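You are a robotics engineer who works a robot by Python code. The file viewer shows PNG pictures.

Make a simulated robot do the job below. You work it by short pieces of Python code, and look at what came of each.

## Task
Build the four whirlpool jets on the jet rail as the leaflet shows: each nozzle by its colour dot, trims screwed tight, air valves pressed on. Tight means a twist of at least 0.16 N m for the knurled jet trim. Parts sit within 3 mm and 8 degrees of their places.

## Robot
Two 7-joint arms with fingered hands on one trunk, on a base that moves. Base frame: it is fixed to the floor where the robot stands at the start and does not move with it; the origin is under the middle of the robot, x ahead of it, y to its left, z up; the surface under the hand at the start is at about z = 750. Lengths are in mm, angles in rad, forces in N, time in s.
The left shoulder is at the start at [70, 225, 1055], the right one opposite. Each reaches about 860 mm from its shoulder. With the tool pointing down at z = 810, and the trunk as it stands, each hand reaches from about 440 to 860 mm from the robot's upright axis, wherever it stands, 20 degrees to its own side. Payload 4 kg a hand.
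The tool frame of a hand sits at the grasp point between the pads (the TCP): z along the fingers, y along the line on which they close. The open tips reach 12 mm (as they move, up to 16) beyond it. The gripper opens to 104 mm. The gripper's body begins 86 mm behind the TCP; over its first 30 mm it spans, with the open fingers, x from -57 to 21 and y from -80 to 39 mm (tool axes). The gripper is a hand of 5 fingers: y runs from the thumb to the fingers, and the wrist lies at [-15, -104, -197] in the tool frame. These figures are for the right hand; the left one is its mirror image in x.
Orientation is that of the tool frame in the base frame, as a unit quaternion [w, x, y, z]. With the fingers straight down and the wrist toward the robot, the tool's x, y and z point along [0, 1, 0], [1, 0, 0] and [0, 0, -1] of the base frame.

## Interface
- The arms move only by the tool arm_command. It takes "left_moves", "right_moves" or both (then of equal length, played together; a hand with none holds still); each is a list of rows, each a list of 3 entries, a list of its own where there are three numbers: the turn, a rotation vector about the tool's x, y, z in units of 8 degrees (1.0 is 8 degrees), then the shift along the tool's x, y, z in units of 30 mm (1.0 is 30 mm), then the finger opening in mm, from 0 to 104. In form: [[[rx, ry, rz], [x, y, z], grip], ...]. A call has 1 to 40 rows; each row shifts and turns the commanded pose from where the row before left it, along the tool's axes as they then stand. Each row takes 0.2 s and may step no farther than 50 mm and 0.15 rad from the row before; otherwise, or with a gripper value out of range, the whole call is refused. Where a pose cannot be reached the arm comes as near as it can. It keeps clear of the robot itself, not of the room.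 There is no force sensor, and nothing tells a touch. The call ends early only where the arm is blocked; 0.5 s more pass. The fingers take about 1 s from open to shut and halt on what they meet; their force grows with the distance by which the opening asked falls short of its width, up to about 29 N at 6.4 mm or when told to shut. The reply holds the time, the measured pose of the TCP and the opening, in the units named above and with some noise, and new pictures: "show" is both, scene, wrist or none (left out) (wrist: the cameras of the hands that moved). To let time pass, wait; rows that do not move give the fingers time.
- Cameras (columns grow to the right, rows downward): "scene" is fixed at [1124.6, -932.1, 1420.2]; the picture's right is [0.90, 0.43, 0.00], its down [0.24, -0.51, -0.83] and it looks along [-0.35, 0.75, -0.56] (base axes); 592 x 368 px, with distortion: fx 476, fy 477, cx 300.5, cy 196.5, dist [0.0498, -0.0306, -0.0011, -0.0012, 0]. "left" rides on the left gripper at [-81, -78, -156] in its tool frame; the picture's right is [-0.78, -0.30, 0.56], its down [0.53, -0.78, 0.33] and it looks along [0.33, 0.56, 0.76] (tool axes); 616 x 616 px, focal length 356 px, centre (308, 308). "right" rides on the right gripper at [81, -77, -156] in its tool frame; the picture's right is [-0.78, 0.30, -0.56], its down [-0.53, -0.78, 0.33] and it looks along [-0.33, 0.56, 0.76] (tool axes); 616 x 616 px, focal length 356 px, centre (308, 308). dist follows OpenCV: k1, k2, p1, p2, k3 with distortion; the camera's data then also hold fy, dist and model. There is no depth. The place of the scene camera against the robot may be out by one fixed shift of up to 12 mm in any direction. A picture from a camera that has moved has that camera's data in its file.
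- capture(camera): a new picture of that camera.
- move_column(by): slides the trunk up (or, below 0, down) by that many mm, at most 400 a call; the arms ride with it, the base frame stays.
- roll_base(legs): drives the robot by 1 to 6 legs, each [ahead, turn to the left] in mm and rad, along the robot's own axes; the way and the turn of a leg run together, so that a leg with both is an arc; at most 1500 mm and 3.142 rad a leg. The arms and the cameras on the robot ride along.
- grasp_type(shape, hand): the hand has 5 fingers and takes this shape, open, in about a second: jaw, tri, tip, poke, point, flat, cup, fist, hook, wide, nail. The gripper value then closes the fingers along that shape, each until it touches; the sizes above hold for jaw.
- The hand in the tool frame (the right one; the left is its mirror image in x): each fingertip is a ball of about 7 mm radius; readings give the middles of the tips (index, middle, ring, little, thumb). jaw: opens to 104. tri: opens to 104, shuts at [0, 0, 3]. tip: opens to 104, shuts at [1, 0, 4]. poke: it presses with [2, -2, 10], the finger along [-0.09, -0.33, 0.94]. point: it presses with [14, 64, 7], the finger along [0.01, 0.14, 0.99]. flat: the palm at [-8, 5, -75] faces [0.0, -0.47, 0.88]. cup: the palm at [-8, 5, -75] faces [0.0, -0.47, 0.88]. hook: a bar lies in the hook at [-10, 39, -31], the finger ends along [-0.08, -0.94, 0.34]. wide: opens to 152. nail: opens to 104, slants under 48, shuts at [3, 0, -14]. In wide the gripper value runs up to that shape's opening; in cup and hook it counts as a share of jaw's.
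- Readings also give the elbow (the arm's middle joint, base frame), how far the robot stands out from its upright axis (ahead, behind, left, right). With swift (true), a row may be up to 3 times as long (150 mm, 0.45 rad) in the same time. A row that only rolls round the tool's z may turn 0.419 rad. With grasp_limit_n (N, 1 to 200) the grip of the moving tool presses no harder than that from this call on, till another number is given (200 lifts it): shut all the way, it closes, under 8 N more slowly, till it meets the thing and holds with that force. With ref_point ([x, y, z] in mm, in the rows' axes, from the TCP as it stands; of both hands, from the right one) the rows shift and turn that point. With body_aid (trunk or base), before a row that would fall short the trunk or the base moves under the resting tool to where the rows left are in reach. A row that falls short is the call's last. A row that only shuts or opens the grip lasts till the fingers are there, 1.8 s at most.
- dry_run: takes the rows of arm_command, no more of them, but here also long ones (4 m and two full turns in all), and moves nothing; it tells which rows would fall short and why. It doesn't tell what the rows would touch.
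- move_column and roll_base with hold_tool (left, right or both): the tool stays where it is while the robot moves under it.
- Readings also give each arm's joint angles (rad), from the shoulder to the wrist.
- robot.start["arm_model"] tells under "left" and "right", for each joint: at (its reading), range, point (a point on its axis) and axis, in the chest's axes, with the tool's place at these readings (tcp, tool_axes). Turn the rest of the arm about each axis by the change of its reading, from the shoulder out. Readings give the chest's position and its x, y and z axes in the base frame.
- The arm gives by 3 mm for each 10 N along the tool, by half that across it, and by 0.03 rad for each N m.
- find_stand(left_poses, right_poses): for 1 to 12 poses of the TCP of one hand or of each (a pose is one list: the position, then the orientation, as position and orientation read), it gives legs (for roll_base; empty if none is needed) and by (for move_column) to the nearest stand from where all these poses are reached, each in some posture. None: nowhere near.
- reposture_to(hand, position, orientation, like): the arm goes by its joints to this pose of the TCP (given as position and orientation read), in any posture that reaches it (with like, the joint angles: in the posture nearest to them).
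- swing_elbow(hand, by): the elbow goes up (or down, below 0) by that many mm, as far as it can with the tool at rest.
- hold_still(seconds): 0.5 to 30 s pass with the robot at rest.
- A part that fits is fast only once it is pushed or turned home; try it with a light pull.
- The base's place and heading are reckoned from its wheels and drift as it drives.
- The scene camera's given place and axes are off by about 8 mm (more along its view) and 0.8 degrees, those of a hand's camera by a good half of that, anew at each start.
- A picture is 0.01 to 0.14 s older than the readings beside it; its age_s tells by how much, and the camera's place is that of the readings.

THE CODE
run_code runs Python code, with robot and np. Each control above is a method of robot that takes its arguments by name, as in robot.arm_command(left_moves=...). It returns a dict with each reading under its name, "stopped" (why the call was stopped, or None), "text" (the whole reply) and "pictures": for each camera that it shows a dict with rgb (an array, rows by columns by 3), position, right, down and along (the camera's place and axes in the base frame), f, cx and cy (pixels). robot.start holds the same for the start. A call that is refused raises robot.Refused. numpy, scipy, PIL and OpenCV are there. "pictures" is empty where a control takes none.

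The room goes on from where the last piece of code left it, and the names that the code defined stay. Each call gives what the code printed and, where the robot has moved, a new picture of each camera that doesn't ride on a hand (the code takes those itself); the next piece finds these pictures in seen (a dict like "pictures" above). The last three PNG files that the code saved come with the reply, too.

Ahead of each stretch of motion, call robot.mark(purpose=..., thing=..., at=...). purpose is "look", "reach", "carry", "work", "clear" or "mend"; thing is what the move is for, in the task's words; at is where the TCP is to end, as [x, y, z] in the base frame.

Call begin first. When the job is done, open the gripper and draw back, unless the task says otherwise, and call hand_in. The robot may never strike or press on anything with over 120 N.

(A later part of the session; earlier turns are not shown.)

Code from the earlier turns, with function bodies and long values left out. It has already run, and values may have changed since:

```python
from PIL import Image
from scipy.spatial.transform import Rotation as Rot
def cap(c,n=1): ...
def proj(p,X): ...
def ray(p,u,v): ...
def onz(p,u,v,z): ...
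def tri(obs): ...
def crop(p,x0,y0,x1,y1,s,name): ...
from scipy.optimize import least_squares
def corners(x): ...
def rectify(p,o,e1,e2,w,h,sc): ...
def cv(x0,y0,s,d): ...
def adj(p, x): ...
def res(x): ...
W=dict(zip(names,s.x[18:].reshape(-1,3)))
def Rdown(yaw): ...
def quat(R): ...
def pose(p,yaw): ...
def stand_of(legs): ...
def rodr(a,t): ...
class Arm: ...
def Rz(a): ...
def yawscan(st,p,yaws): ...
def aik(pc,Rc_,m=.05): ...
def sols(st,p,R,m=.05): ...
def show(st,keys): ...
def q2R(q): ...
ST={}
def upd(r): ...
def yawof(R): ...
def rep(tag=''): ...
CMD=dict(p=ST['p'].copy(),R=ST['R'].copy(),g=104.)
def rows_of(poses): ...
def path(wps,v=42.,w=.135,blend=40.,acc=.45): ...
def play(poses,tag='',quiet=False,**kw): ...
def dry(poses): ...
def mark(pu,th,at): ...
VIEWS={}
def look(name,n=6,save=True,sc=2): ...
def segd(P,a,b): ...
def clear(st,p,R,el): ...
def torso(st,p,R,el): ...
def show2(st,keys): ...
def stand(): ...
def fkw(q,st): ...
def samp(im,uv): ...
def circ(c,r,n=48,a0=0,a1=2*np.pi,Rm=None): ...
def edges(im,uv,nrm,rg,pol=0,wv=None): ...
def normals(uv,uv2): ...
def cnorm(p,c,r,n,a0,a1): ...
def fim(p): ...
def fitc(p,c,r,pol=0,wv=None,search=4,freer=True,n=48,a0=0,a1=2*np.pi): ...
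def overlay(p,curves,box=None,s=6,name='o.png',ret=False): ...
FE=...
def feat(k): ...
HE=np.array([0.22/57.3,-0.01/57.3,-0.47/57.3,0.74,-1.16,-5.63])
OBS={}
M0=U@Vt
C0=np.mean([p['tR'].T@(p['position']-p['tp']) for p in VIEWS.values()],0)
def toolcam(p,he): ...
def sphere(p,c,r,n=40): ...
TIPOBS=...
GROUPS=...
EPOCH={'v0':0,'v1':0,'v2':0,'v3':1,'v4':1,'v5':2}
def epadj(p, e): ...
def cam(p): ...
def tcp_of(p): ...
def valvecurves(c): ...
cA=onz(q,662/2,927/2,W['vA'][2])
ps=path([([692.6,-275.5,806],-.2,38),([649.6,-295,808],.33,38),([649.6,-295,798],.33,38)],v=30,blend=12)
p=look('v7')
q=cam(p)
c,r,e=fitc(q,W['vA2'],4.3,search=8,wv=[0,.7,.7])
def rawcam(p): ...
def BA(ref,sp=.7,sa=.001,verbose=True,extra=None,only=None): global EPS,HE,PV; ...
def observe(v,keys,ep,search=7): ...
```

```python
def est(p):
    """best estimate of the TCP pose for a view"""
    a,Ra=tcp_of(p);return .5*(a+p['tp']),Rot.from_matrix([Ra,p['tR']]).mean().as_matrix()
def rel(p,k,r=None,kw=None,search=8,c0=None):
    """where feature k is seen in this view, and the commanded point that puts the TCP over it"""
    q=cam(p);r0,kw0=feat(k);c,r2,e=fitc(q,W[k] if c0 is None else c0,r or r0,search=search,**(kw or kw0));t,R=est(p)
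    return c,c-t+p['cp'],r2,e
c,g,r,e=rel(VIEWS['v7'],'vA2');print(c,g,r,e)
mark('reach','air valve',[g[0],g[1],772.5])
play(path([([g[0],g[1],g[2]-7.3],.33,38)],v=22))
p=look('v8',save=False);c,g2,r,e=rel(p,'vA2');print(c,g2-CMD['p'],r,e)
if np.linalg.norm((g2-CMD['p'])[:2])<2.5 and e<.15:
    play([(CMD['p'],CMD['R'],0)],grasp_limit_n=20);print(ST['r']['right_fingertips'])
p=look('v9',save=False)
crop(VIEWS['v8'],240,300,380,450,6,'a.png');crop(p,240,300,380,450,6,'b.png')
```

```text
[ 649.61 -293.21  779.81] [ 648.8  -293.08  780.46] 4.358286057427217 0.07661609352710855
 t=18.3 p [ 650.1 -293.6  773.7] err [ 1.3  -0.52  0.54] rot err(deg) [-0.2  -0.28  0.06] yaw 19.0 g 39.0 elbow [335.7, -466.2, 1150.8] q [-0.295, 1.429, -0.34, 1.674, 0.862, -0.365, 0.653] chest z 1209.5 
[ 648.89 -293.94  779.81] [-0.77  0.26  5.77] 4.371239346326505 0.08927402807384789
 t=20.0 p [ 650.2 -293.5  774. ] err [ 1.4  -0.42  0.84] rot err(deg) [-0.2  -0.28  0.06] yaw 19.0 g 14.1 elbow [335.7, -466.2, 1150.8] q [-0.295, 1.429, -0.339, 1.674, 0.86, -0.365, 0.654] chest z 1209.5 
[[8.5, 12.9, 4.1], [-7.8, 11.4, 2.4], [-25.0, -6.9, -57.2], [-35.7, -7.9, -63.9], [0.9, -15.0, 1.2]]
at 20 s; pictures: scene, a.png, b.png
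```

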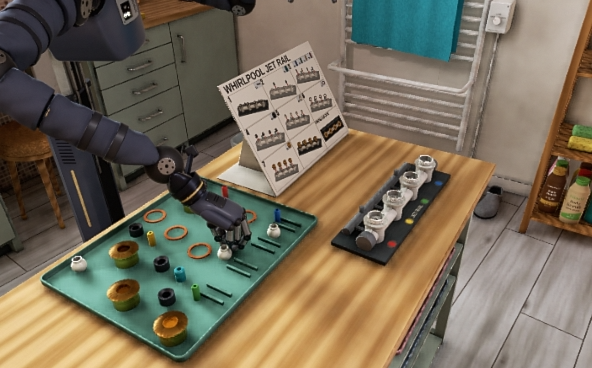

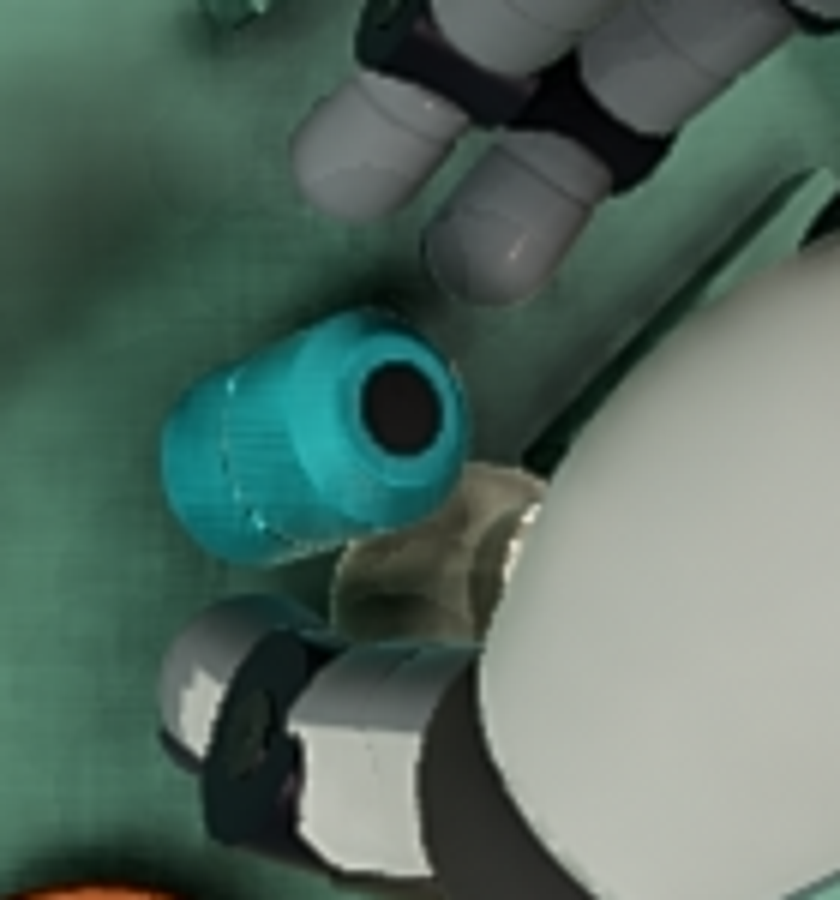

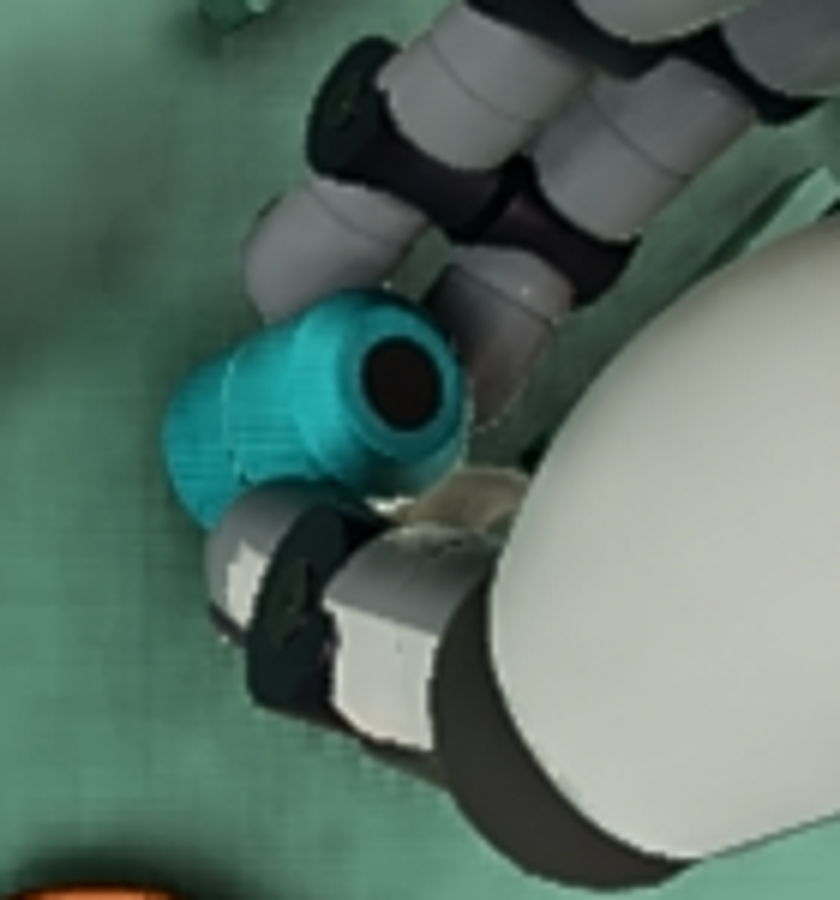

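```python
def vcam(p):
    """camera in a z-up frame fixed to the tool: X=tool y, Y=tool x"""
    fim(p);q=toolcam(p,HE);B=Rdown(0)
    for k in('position','right','down','along'):q[k]=B@q[k]
    return q
ACAM=np.arctan2(81,-77)
mark('carry','air valve',[896,108,860])
g0=CMD['p'].copy()
ps=path([(g0+[0,0,60],.33,0),([755,-352,870],-.45,0)],v=40,blend=30);print(dry(ps));play(ps)
p=look('v10');q=vcam(p)
for v in ['v8','v9','v10']:
    q=vcam(VIEWS[v]);c,r,e=fitc(q,[0,0,6.],4.35,search=8,wv=[0,.7,.7]);c2,r2,e2=fitc(q,c-[0,0,26],10,search=0,freer=False,wv=[.8,-.2,-.6],a0=ACAM-1.3,a1=ACAM+.6,n=20);print(v,c,r,e,c2,e2)
st2=(102,50.7,.95,1209.5);s0=stand();qq=ST['r']['right_joint angles']
for t in np.linspace(0,1,5):
    s_=np.array(s0)+(np.array(st2)-s0)*t;T=fkw(qq,s_);print(T[0],T[2],clear(s_,*T))
```

```text
every row is in reach
right fingertips at the last pose, as now bent (base frame): [[771.0, -349.0, 867.0], [762.0, -364.0, 868.0], [738.0, -371.0, 929.0], [732.0, -381.0, 935.0], [742.0, -344.0, 869.0]]
 t=22.2 p [ 754.1 -352.5  870.2] err [-0.9 -0.5  0.2] rot err(deg) [-0.1  -0.06 -0.3 ] yaw -26.1 g 12.4 elbow [366.2, -431.8, 1091.3] q [0.19, 1.206, -0.239, 1.501, 0.672, -1.131, 1.026] chest z 1209.5 
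v8 [-0.74  0.58  6.  ] 4.3655795456475355 0.10154935591617137 [ -1.11   0.6  -20.  ] 0.2157885788718697
v9 [1.46 1.35 6.  ] 4.344012641000997 0.08960809262174098 [  0.62   0.92 -20.  ] 0.07907338124851311
v10 [2.02 0.92 6.  ] 4.34717477210276 0.10931016197246607 [  0.71   0.59 -20.  ] 0.08936556528185062
[ 754.37 -353.    871.51] [ 365.24 -432.67 1093.35] 244.65710832973429
[ 809.65 -245.    871.51] [ 434.69 -376.04 1093.35] 208.9423997165627
[ 851.5  -132.23  871.51] [ 497.45 -312.29 1093.35] 168.4546100700499
[879.37 -16.55 871.51] [ 552.62 -242.38 1093.35] 121.97825528354343
[893.02 100.15 871.51] [ 599.44 -167.38 1093.35] 81.55512036627579
at 22 s; pictures: scene, w.png
```

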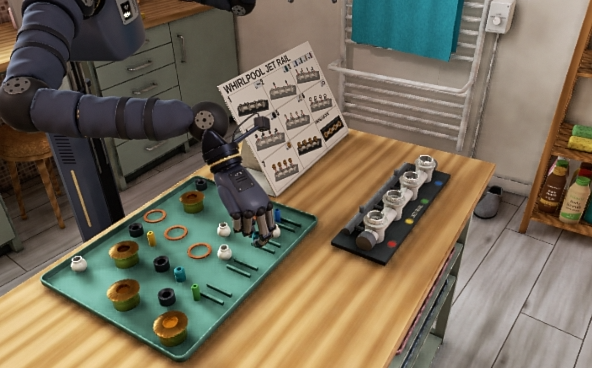

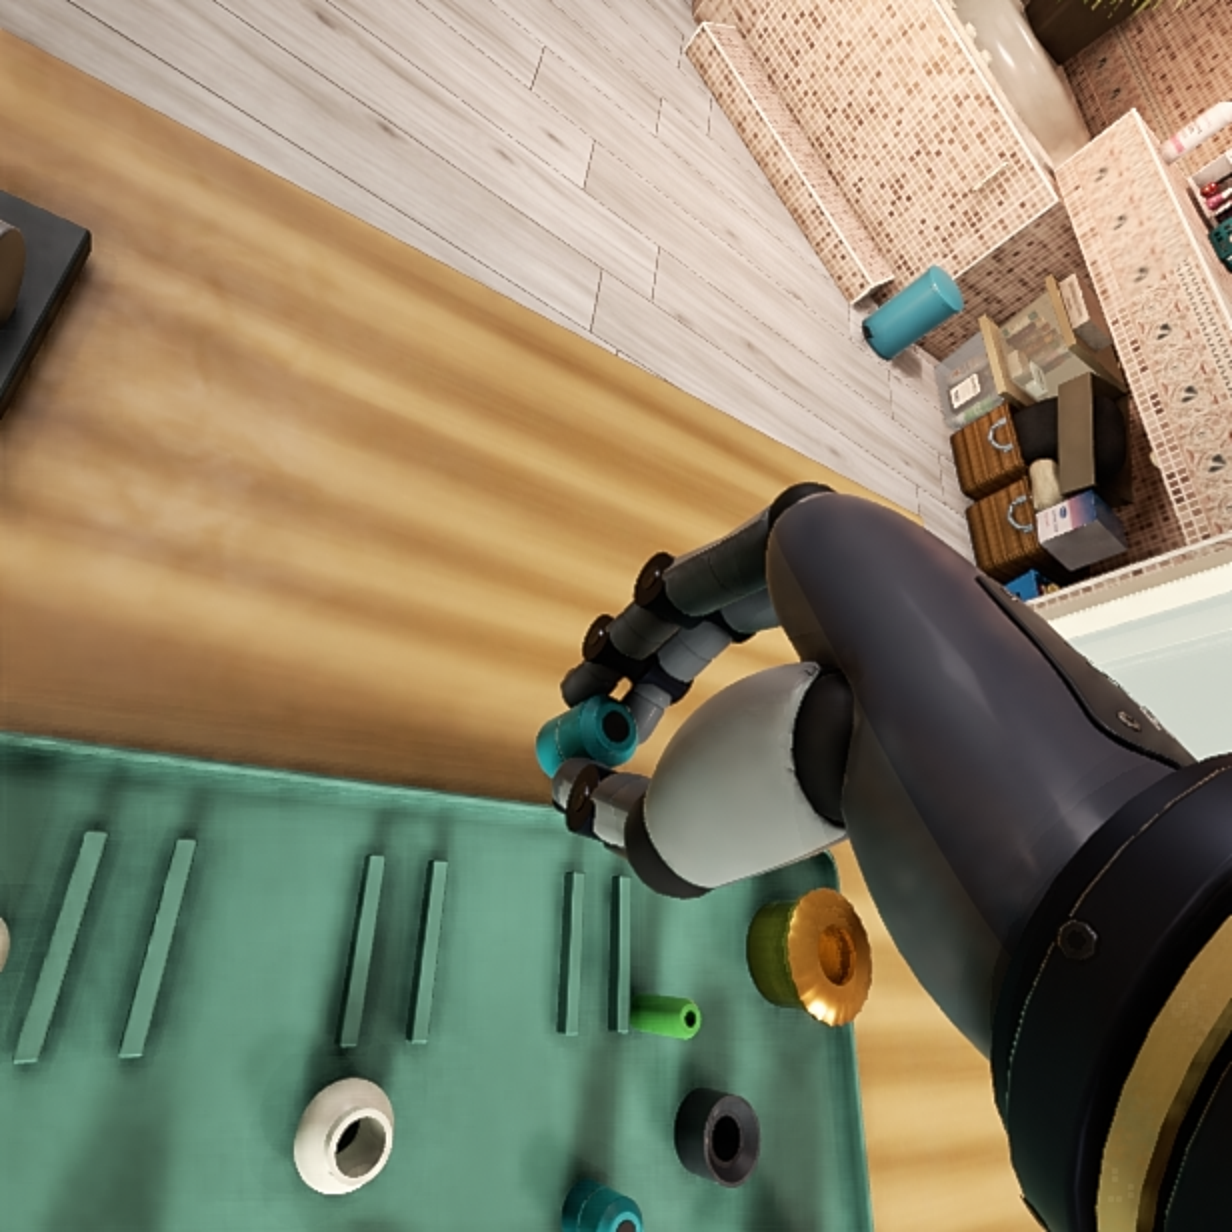

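```python
observe('v10','b3 green',2)
r=upd(robot.roll_base(legs=[[68,0.54]]));print(r['text'])
CMD['p']=ST['p'].copy();CMD['R']=Rdown(yawof(ST['R']))
p=look('v11');print(tcp_of(p)[0])
```

```text
v10  b3(-0.8,0.1 r7.19 e0.10) green(-0.8,-0.1 r2.72 e0.08)
time: 24.4
left_position: [373.9, 598.9, 1138.0]
left_orientation: [-0.001, 0.303, 0.953, -0.001]
left_grip_width: 103.5
left_shape: jaw
left_fingertips: [[-6.1, 57.6, 3.4], [11.2, 59.3, 4.1], [27.9, 60.0, -0.2], [43.3, 57.3, -19.1], [0.2, -59.3, 2.9]]
left_joint angles: [1.187, 0.169, -0.567, 1.648, 0.457, -2.009, 0.639]
left_elbow: [100.0, 515.5, 1102.9]
right_position: [891.3, 110.0, 870.6]
right_orientation: [-0.001, 0.674, 0.739, 0.002]
right_grip_width: 13.2
right_shape: tri
right_fingertips: [[7.6, 12.9, 2.9], [-8.9, 10.7, 2.5], [-24.7, -4.6, -66.0], [-37.4, -6.7, -69.9], [0.0, -14.2, 1.6]]
right_joint angles: [0.183, 1.208, -0.234, 1.501, 0.677, -1.124, 1.025]
right_elbow: [599.6, -161.8, 1094.2]
trunk travel left (down, up): [-704.0, 236.0]
robot x, y, heading: [97.9, 53.0, 0.963]
stands out: [681.0, 270.0, 340.0, 673.0]
chest position: [99.5, 53.4, 1209.0]
chest axes: [[0.5743, 0.8186, -0.0006], [-0.8186, 0.5743, -0.0003], [0.0001, 0.0006, 1.0]]
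[890.58 107.66 870.03]
at 24 s; pictures: scene, w.png
```

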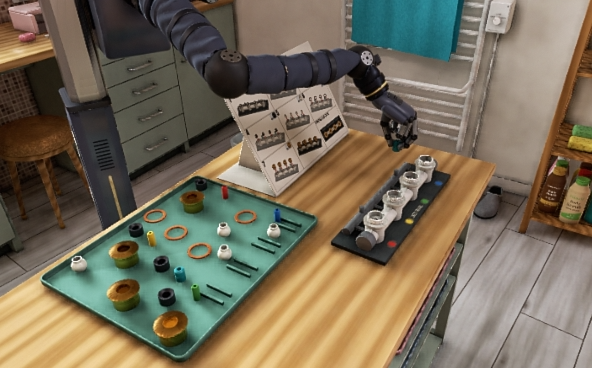

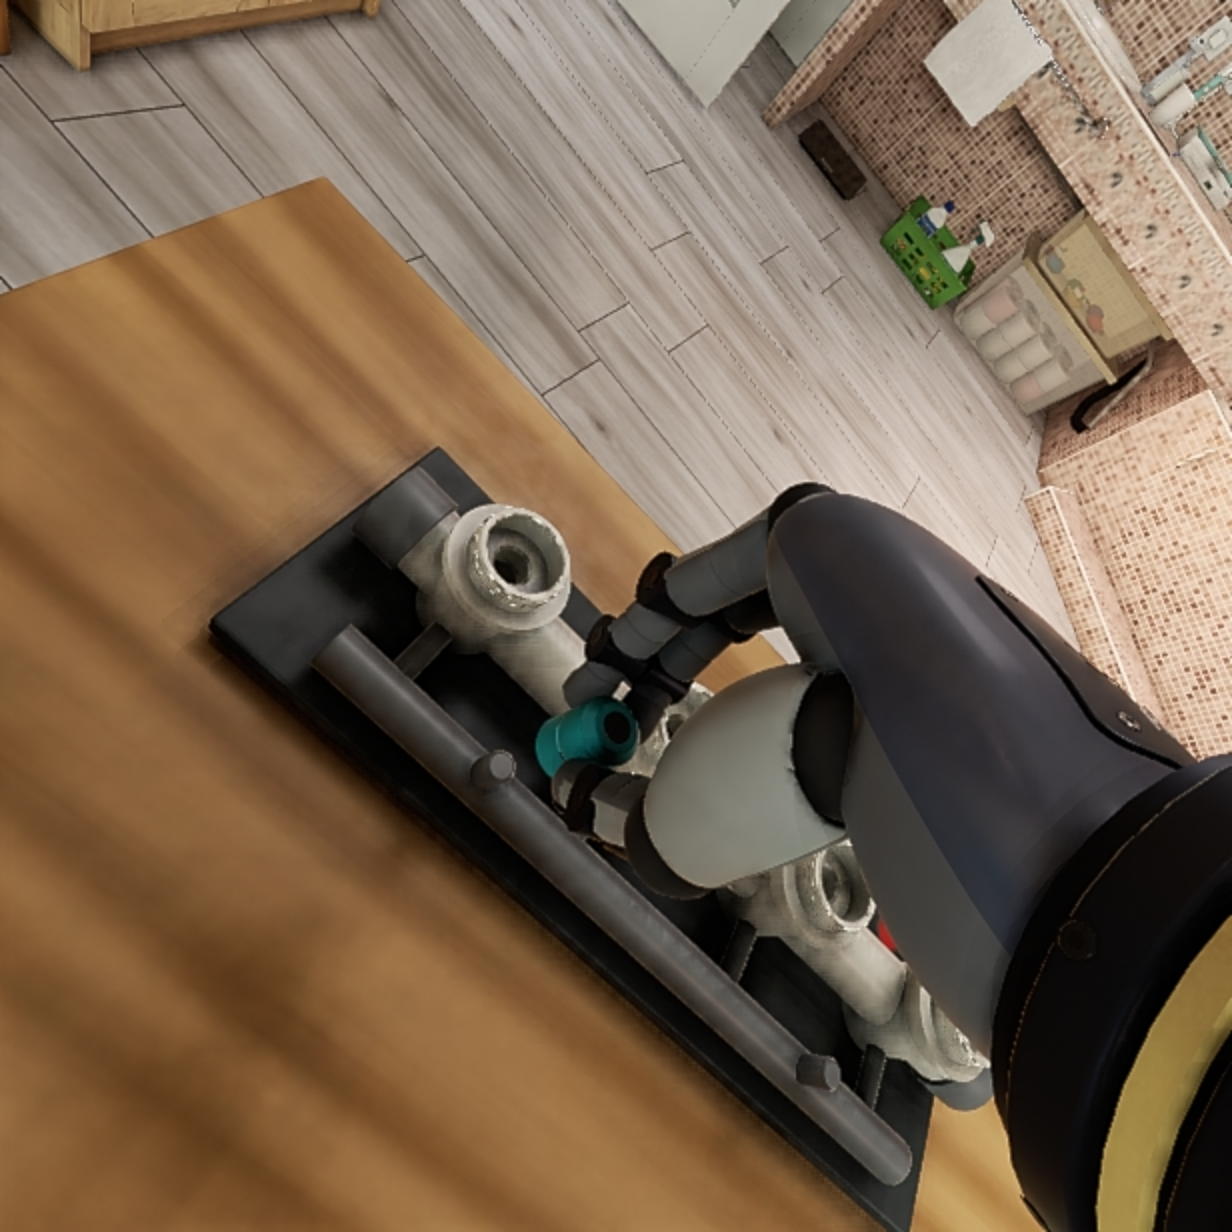

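```python
CMD['p']=est(p)[0]
q=cam(p);W['P2']=onz(q,497/2,766/2,W['P1'][2]);W['J4']=onz(q,519/2,556/2,W['J1'][2]);print(W['P2'],W['J4'],onz(q,826/2,1073/2,W['P1'][2]))
observe('v11','P2 P1 J4',3,search=4)
crop(p,200,230,310,330,11,'a.png');crop(p,215,335,335,415,11,'b.png')
c=rel(p,'J4')[0];overlay(q,[circ(c,15.5),circ(c,18),circ(c-[0,0,12],15.5),circ(c-[0,0,12],8.5),circ(c-[0,0,12],24)],box=[200,230,310,330],s=11,name='c.png')
```

```text
[897.46 109.14 795.46] [957.63 148.63 821.25] [870.09 -78.02 795.46]
v11  P2(1.6,-2.0 r5.19 e0.20) P1(-0.4,-0.3 r5.06 e0.15) J4(3.2,-1.8 r15.87 e0.20)
at 24 s; pictures: a.png, b.png, c.png
```

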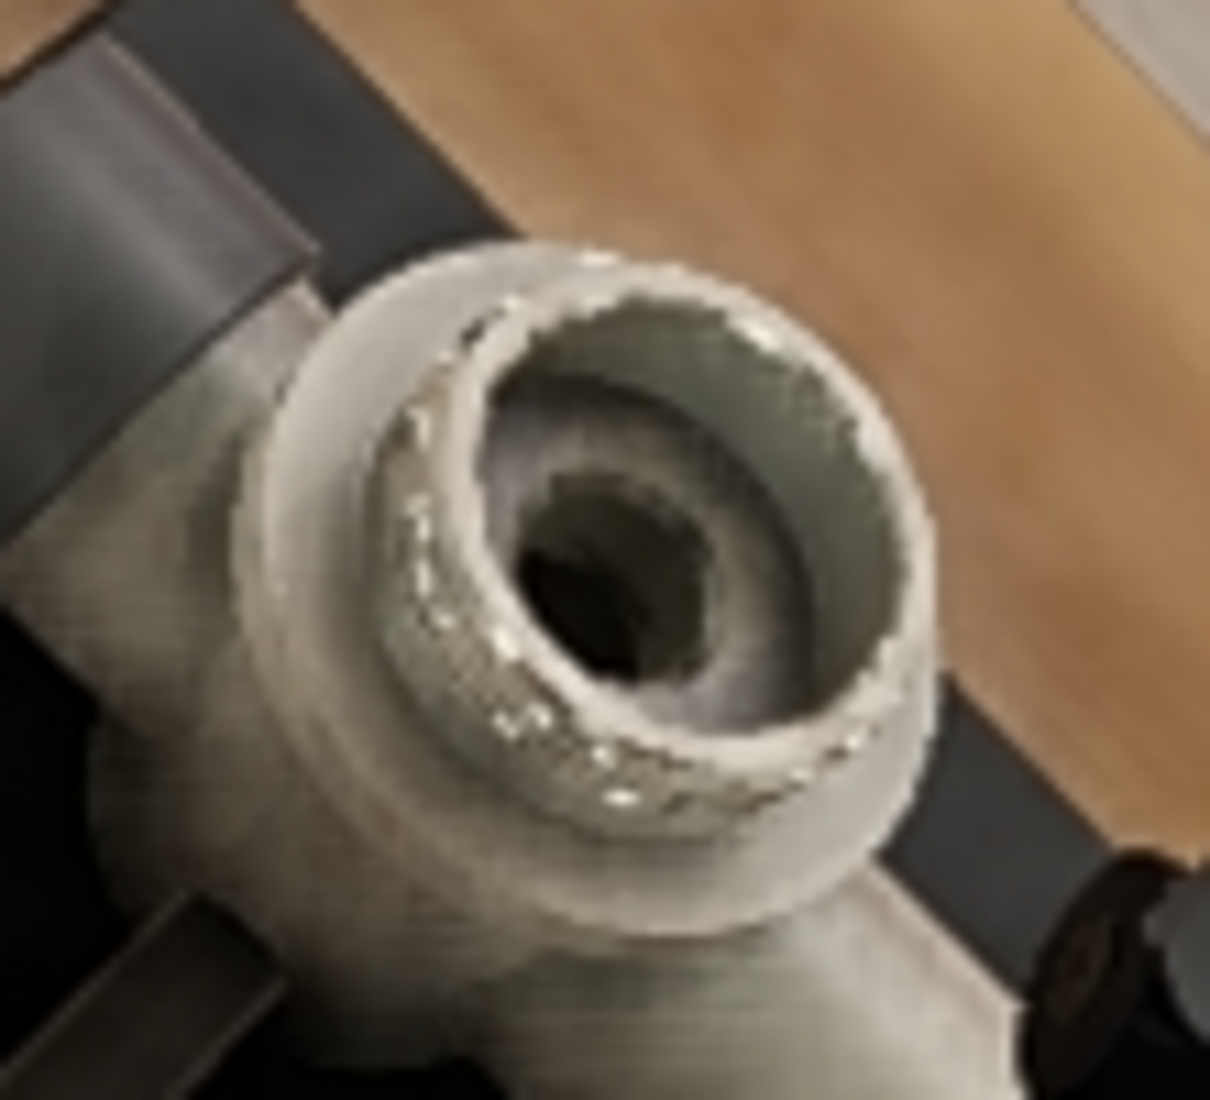

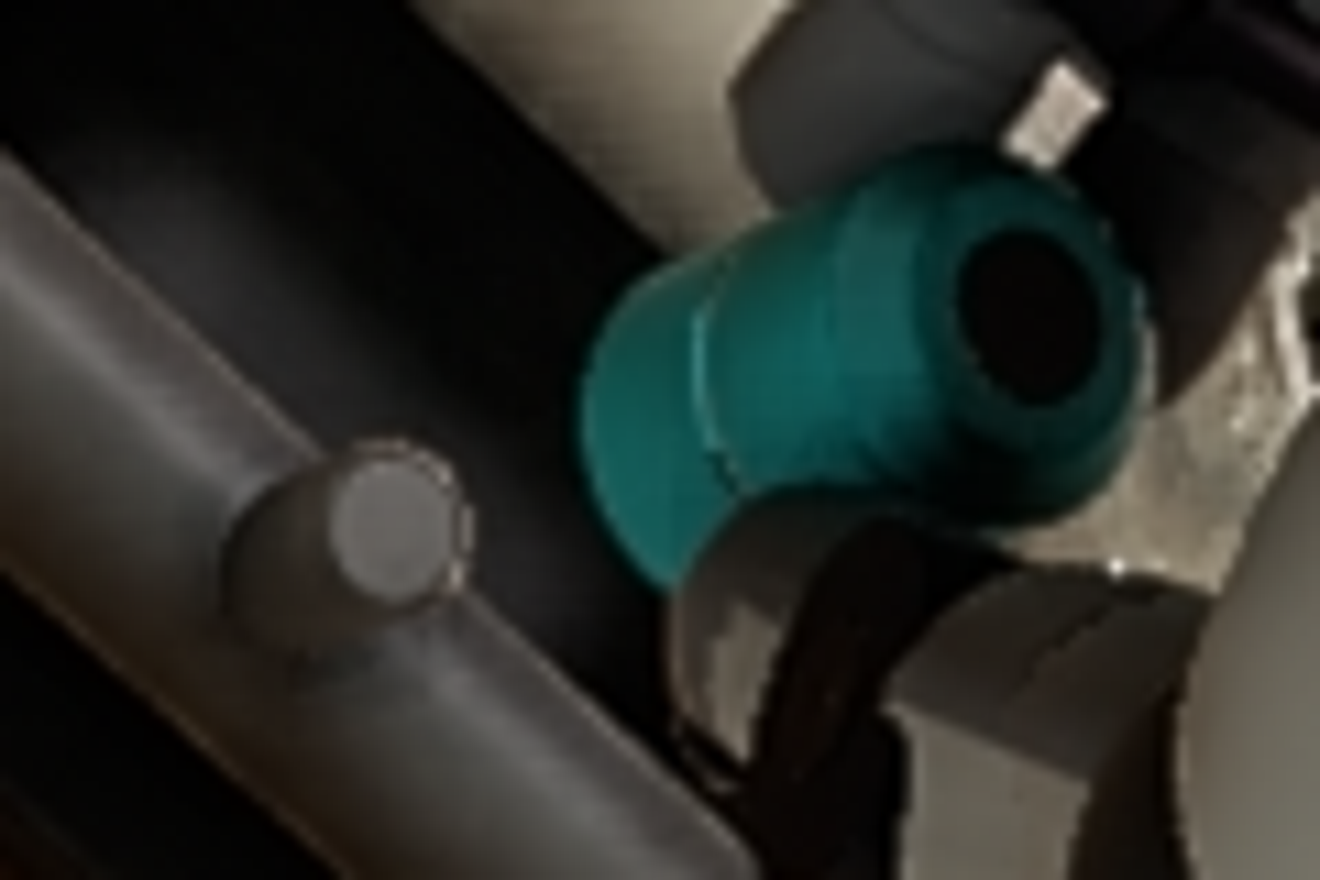

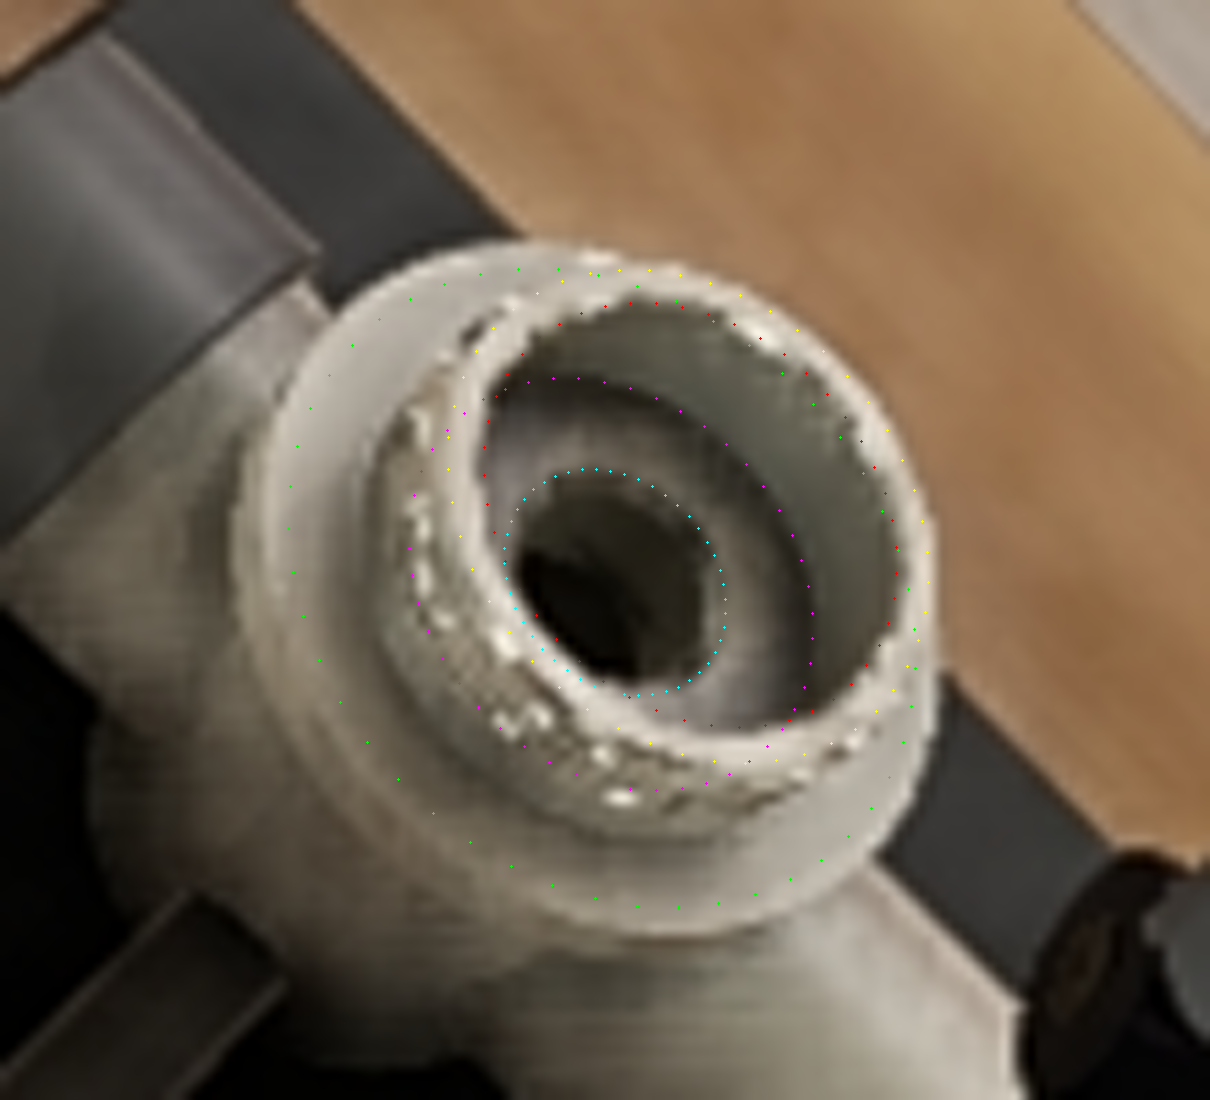

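```python
def over(g,off,yaw):
    """commanded TCP so that the held point off (tool z-up frame) lands on g"""
    return np.array(g)-Rz(yaw)@np.array(off,float)
c,g,r,e=rel(p,'P2',search=5);W['P2']=c;W['J4']=rel(p,'J4',search=5)[0]
yw=yawof(CMD['R']);off=np.array([.7,.6,-20]);t=over(g,off,yw);print(g,t)
mark('carry','air valve',t-[0,0,12])
play(path([(t+[0,0,23],yw,0)],v=22))
p=look('v12');observe('v12','P2 J4',3,search=4)
c,g,r,e=rel(p,'P2');print(c,g,est(p)[0])
def valve_in_hand(p,zt=6.):
    q=vcam(p);c,r,e=fitc(q,[1,1,zt],4.35,search=8,wv=[0,.7,.7]);c2,r2,e2=fitc(q,c-[.5,.3,26],10,search=0,freer=False,wv=[.3,-.7,-.7],a0=ACAM-1.3,a1=ACAM+.6,n=20);print('top',c,'r %.2f e %.2f'%(r,e),'bottom',c2,'e %.2f'%e2);return c,c2
c1,c2=valve_in_hand(p)
q=vcam(p);overlay(q,[circ(c1,4.35),circ(c2,10),circ(Rz(-yw)@(c-est(p)[0]),5)],box=[235,335,335,415],s=12,name='a.png')
```

```text
[899.44 108.32 795.75] [898.79 107.65 815.75]
 t=25.5 p [898.1 105.2 838.8] err [-0.69 -2.45  0.05] rot err(deg) [ 0.25 -0.07  0.  ] yaw 5.3 g 13.2 elbow [595.5, -150.4, 1076.5] q [0.197, 1.148, -0.262, 1.419, 0.635, -1.061, 1.0] chest z 1210.0 
v12  P2(0.5,0.2 r4.47 e0.42) J4(-0.2,-1.0 r15.90 e0.23)
[899.55 107.37 795.46] [900.08 109.78 794.99] [898.27 105.24 839.22]
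top [2.05 0.49 6.  ] r 4.38 e 0.09 bottom [  1.05   0.92 -20.  ] e 0.07
at 25 s; pictures: scene, w.png, a.png
```

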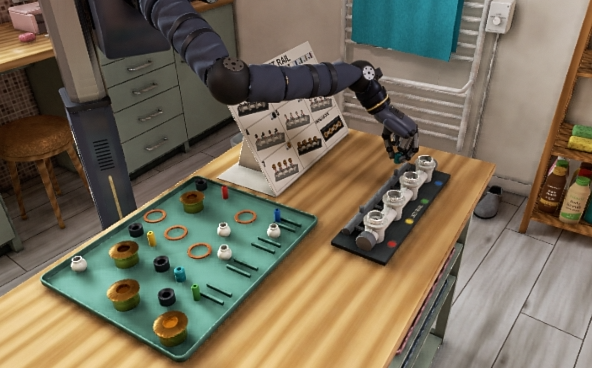

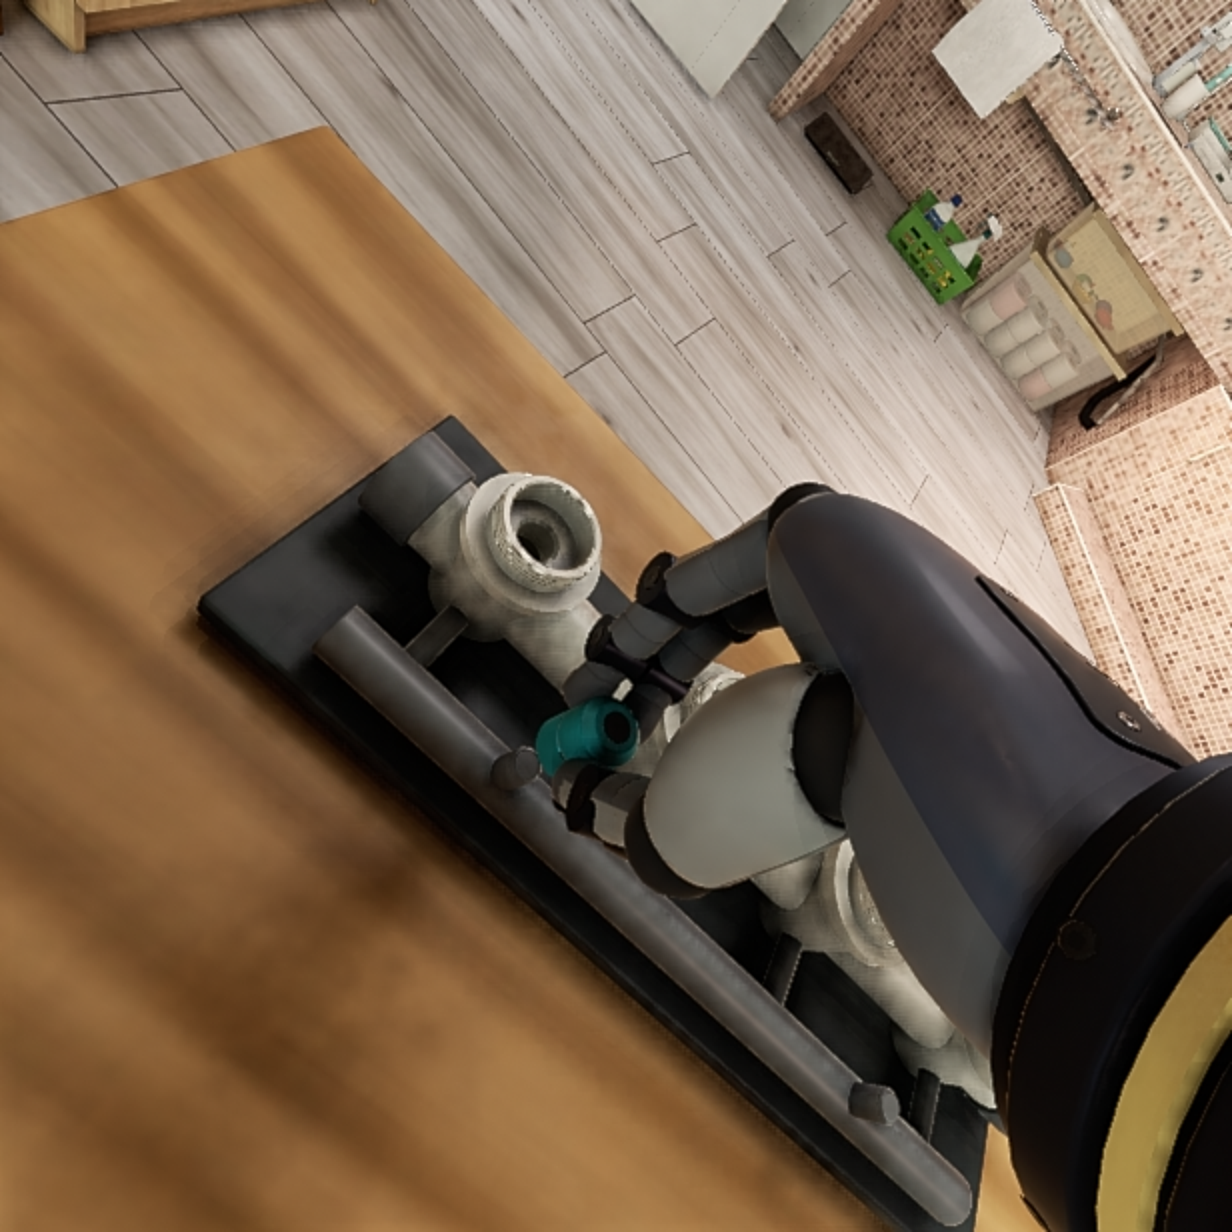

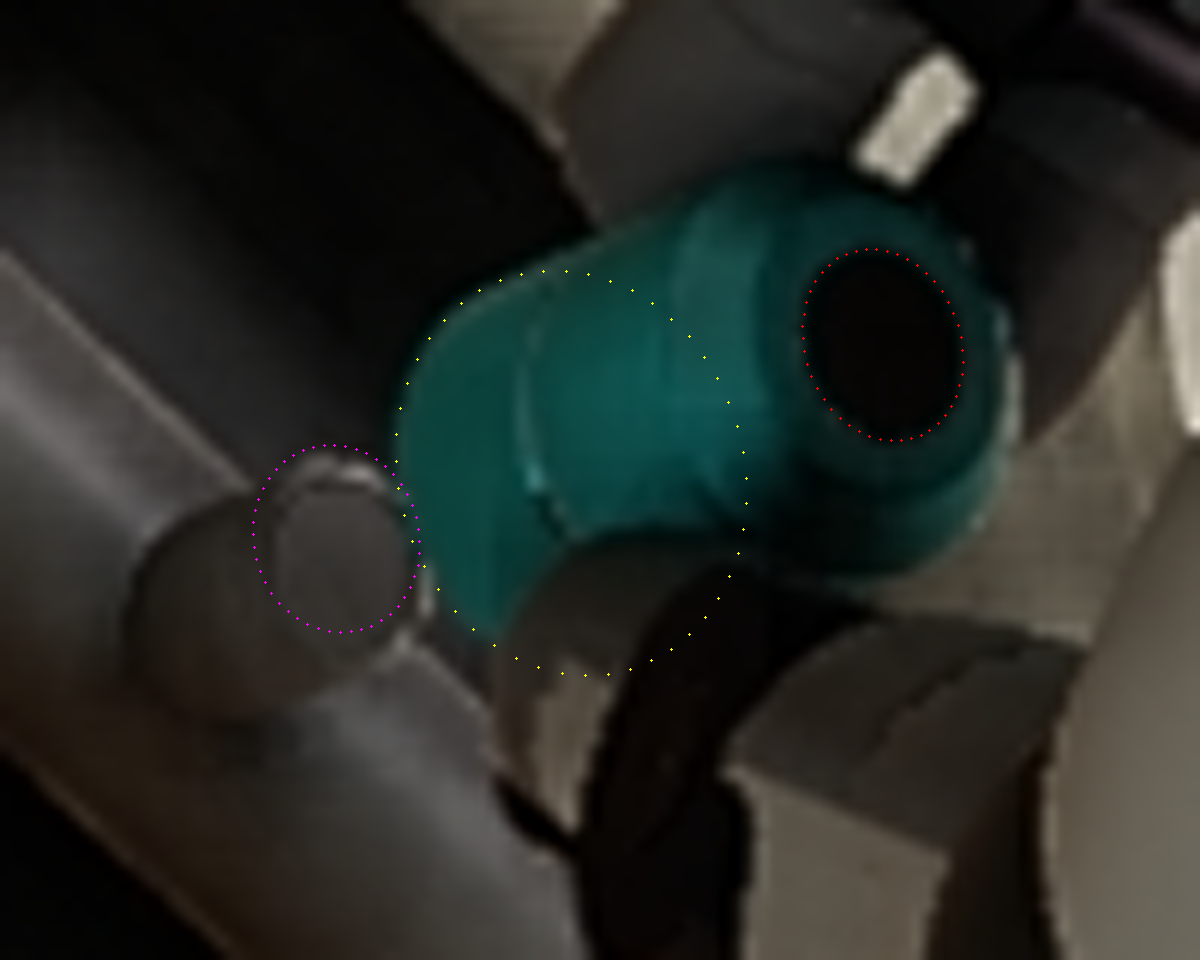

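```python
OBS['v12']['P2']=np.array([235+345/12,335+555/12]);OBS['v11']['P2']=np.array([215+393/11,335+528/11])
def tile(ims,name,cols=4):
    h=max(i.shape[0] for i in ims);w=max(i.shape[1] for i in ims);rows=(len(ims)+cols-1)//cols
    T=np.zeros((h*rows,w*min(cols,len(ims)),3),np.uint8)
    for i,im in enumerate(ims):T[i//cols*h:i//cols*h+im.shape[0],i%cols*w:i%cols*w+im.shape[1]]=im
    Image.fromarray(T).save(name)
def around(q,c,h=20):
    u=proj(q,c)[0].round().astype(int);return [max(0,u[0]-h),max(0,u[1]-h),min(616,u[0]+h),min(616,u[1]+h)]
ims=[]
for v,k in [('v1','P1'),('v2','P1'),('v5','P1'),('v11','P1'),('v12','P1'),('v11','P2'),('v12','P2')]:
    q=cam(VIEWS[v])
    if k not in OBS[v]: c=onz(q,884/2,1105/2,W[k][2])
    else: c=onz(q,*OBS[v][k],W[k][2])
    q=dict(q);q['rgb']=np.clip(q['rgb']*1.6,0,255).astype(np.uint8)
    b=around(q,c-[0,0,4]);print(v,k,b)
    ims.append(overlay(q,[circ(c,4.4,24),circ(c-[0,0,1.5],6,24),circ(c-[0,0,13],6,24)],box=b,s=10,ret=True))
tile(ims,'a.png')
```

```text
v1 P1 [np.int64(52), np.int64(70), np.int64(92), np.int64(110)]
v2 P1 [np.int64(45), np.int64(156), np.int64(85), np.int64(196)]
v5 P1 [np.int64(49), np.int64(80), np.int64(89), np.int64(120)]
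v11 P1 [np.int64(393), np.int64(516), np.int64(433), np.int64(556)]
v12 P1 [np.int64(417), np.int64(531), np.int64(457), np.int64(571)]
v11 P2 [np.int64(228), np.int64(364), np.int64(268), np.int64(404)]
v12 P2 [np.int64(241), np.int64(362), np.int64(281), np.int64(402)]
at 25 s; pictures: a.png
```

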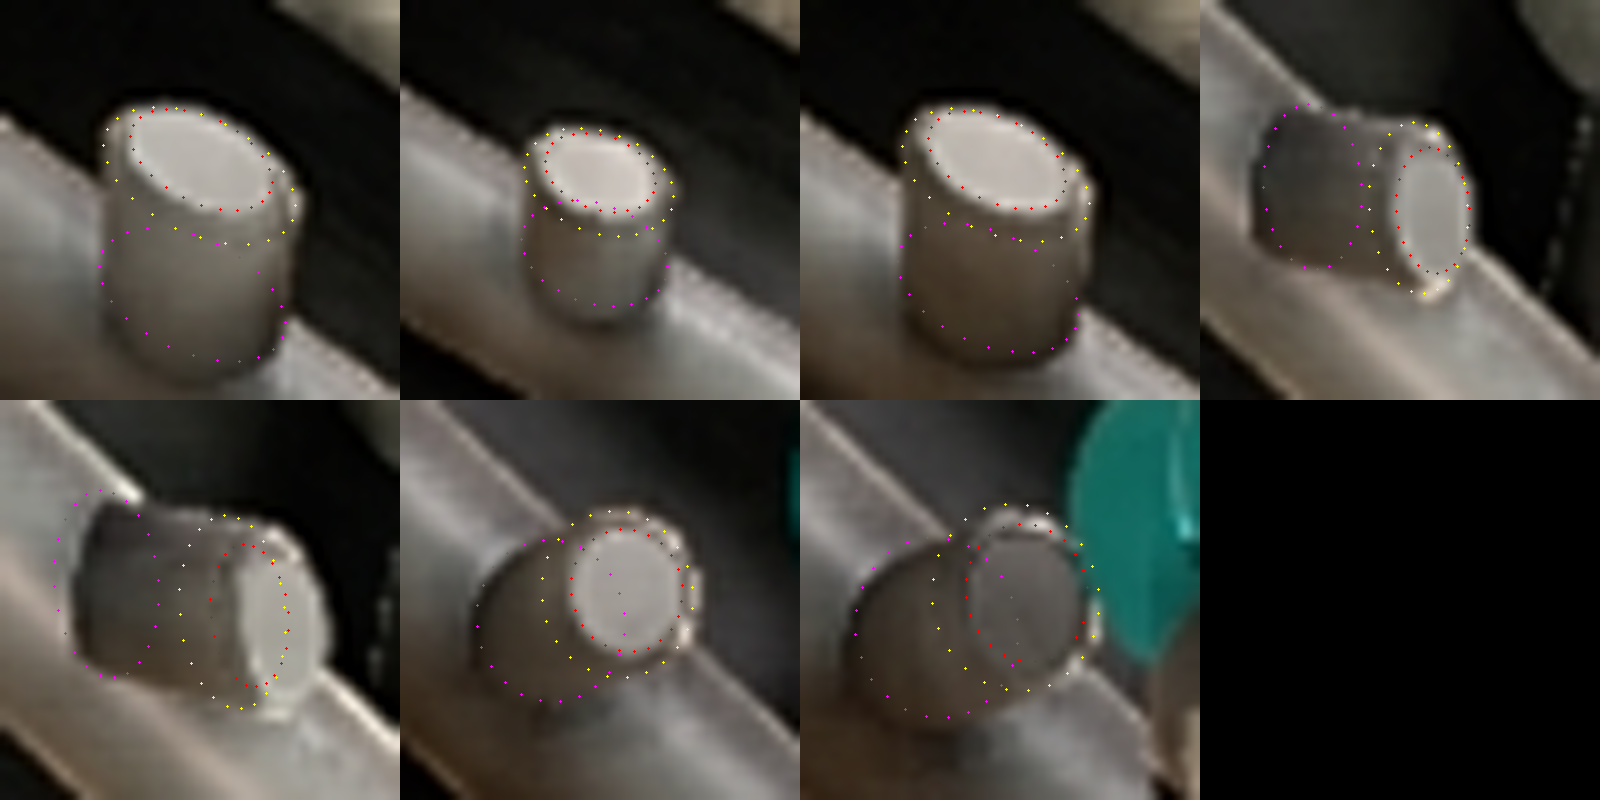

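```python
q=cam(VIEWS['v12']);c,r,e=fitc(q,onz(q,417+28,531+22,W['P1'][2]),4.6,pol=-1,search=1.5);OBS['v12']['P1']=proj(q,c)[0];print(c,r,e)
def railcon(he,X,tc):
    r=[];J1,J4=X['J1'],X['J4'];d=(J4-J1)/3
    for i,k in((1,'J2'),(2,'J3')):
        if k in X:r+=list((X[k]-J1-i*d)[:2]/.1)
    r+=list((X['P2']-X['P1']-2*d)[:2]/.1)
    return np.array(r)
BA(3,extra=railcon)
print('spacing',np.linalg.norm(W['J4']-W['J1'])/3)
p=VIEWS['v12'];q=adj(rawcam(p),HE+PV['v12']);qv=vcam(p)
# stub in the tool frame, from the fitted camera pose
def totool(p,q,X):
    M=np.stack([q['right'],q['down'],q['along']],1);qv=vcam(p);Mv=np.stack([qv['right'],qv['down'],qv['along']],1)
    return Mv@(M.T@(np.array(X)-q['position']))+qv['position'],Mv@M.T@[0,0,1.]
s_,up=totool(p,q,W['P2']);print(s_,up,s_+up*(-20-s_[2])/up[2],c2)
```

```text
[871.28 -82.89 795.46] 5.270907703517731 0.19609319751204057
cost 19.8 HE [ 0.17  0.11 -0.34  2.35  2.53 -8.32] sd [0.12 0.09 0.13 0.84 0.94 1.81] 
epochs [-0.94  0.01 -0.01  0.1  -0.51 -0.07 -0.2  -0.35 -0.13] tip res [ 1.  -0.   1.2  0.7  1.3  1.2  0.9 -0.4  0.4  0.   1.1  0.9  2.   1.2]
v0 [-0.01 -0.03  0.01 -0.48 -0.26  0.  ] rms px 0.08
v1 [-0.02 -0.01 -0.01  0.12 -0.5  -0.15] rms px 0.09
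v2 [-0.01  0.01 -0.03  0.5   0.63  0.04] rms px 0.03
v3 [ 0.04 -0.   -0.01  0.1   0.09  0.23] rms px 0.05
v4 [-0.02  0.    0.03 -0.16 -0.05 -0.14] rms px 0.04
v5 [-0.01  0.03  0.02 -0.15 -0.14  0.19] rms px 0.06
v6 [ 0.01 -0.02  0.01 -0.45 -0.23 -0.14] rms px 0.04
v7 [ 0.    0.   -0.02  0.12  0.64 -0.5 ] rms px 0.08
v10 [ 0.01 -0.    0.   -0.08 -0.21  0.4 ] rms px 0.02
v11 [-0.02  0.02 -0.    0.36  0.08  0.22] rms px 0.14
v12 [ 0.02 -0.02 -0.   -0.23 -0.17 -0.36] rms px 0.13
J1 [ 919.6 -137.7  821.7]; J2 [933.3 -42.9 821.6]; J4 [960.8 146.6 821.6]; P1 [871.1 -82.  796.1]; P2 [898.6 107.5 796.1]; b1 [ 711.1 -211.8  780.9]; b2 [ 606.8 -252.9  781. ]; b3 [ 650.3 -318.1  781. ]; b4 [ 399.  -467.8  781. ]; blue [ 694.1 -161.   786.9]; green [ 665.8 -440.9  786.9]; r1 [ 617.3 -176.6  756.1]; r2 [ 589.1 -323.2  756.2]; r3 [ 504.1 -292.9  756.1]; r4 [ 419.7 -260.5  756.1]; t1 [ 482.  -193.8  788.4]; t2 [ 468.4 -410.1  788.4]; vA [ 691.2 -274.   780.3]; vA2 [ 648.4 -293.6  780.3]; vB [ 604.7 -409.   780.3]; yellow [ 483.6 -346.4  786.9]
spacing 95.75940433585488
[  0.58   1.61 -43.3 ] [0. 0. 1.] [  0.6   1.7 -20. ] [  1.05   0.92 -20.  ]
at 25 s; pictures: none, as the robot has not moved
```

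```python
def lag(p): return est(p)[0]-p['cp']
print('lag before',lag(VIEWS['v12']))
t=CMD['p']+Rz(yw)@[-.5,.9,0];mark('work','air valve',t-[0,0,37])
play([(t-[0,0,z],CMD['R'],0) for z in (6,15,21,25,28,30)])
p=look('v13',save=False);print(lag(p));valve_in_hand(p)
crop(p,215,320,345,420,9,'a.png')
```

```text
lag before [-0.53 -2.41  0.47]
 t=27.0 p [899.4 106.3 811.5] err [ 1.19 -2.2   2.75] rot err(deg) [ 0.17 -0.15 -0.  ] yaw 5.3 g 13.3 elbow [593.7, -142.5, 1062.7] q [0.202, 1.096, -0.284, 1.363, 0.586, -1.016, 1.0] chest z 1210.0 
[ 0.19 -2.08  2.52]
top [2.33 0.71 6.  ] r 4.39 e 0.11 bottom [  0.78   0.61 -20.  ] e 0.15
at 27 s; pictures: scene, a.png
```

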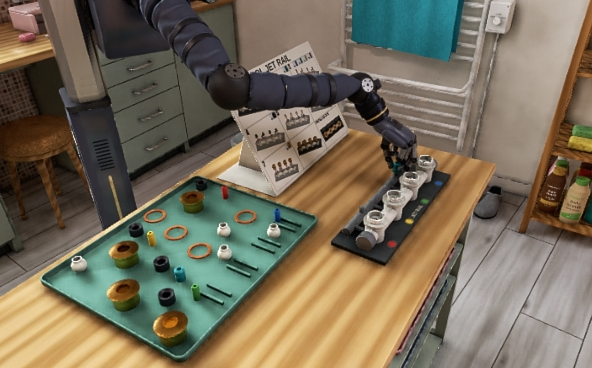

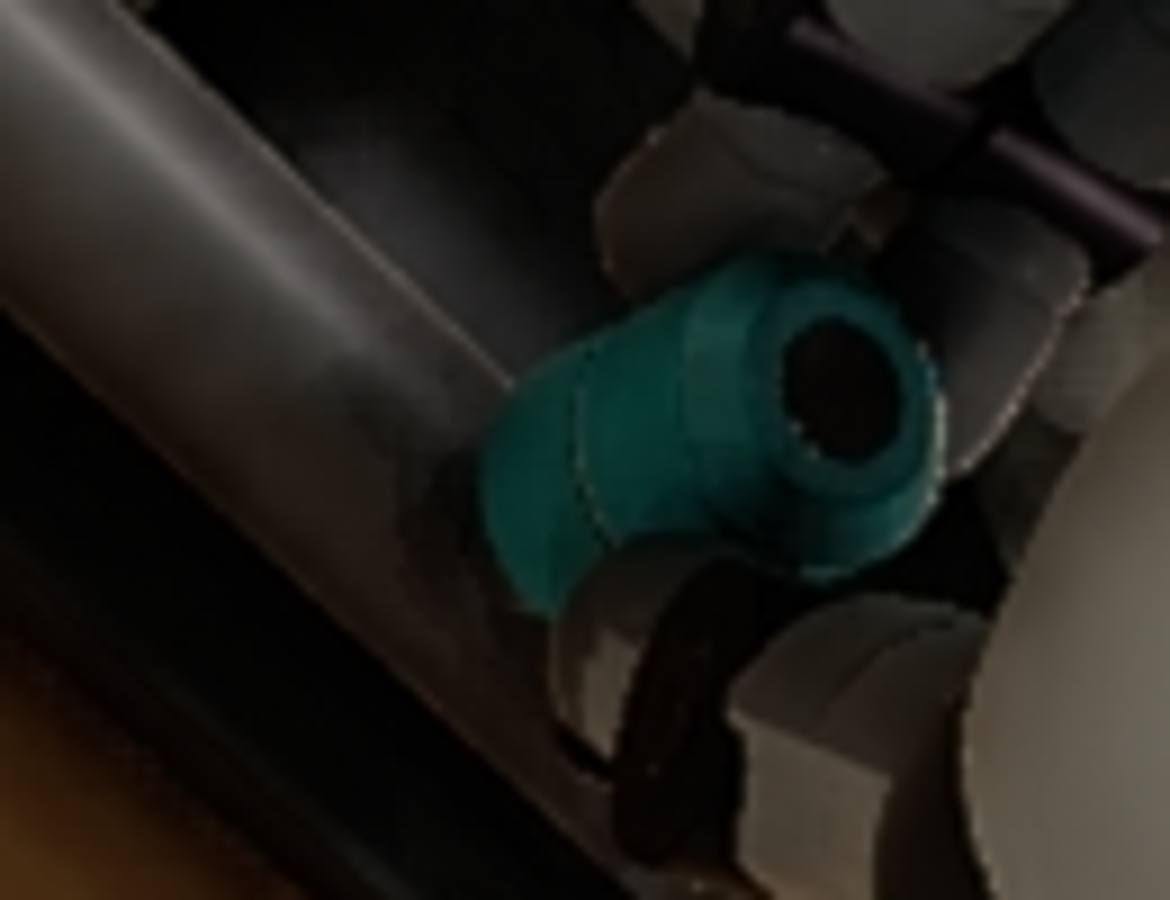

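```python
t=CMD['p'].copy()
play([(t-[0,0,z],CMD['R'],0) for z in (1,3,5.5,8,10)],grasp_limit_n=200)
p=look('v14',save=False);print(lag(p),est(p)[0]);valve_in_hand(p);print(ST['r']['right_fingertips'])
crop(p,215,320,345,420,9,'a.png')
```

```text
t=28.4 p [897.2 109.4 803.8] err [-1.01  0.9   5.05] rot err(deg) [ 0.42 -0.22  0.16] yaw 5.4 g 8.6 elbow [593.1, -145.3, 1056.7] q [0.204, 1.08, -0.288, 1.347, 0.574, -0.998, 1.002] chest z 1208.0 
[-0.64  0.18  5.33] [897.57 108.69 804.07]
top [ 3.7  -1.37  6.  ] r 4.42 e 0.13 bottom [  1.92  -1.51 -20.  ] e 0.11
[[9.5, 8.7, 3.4], [-12.0, 9.8, 3.4], [-24.7, -4.6, -66.0], [-37.4, -6.7, -69.9], [-3.3, -12.8, 2.3]]
at 28 s; pictures: scene, a.png
```

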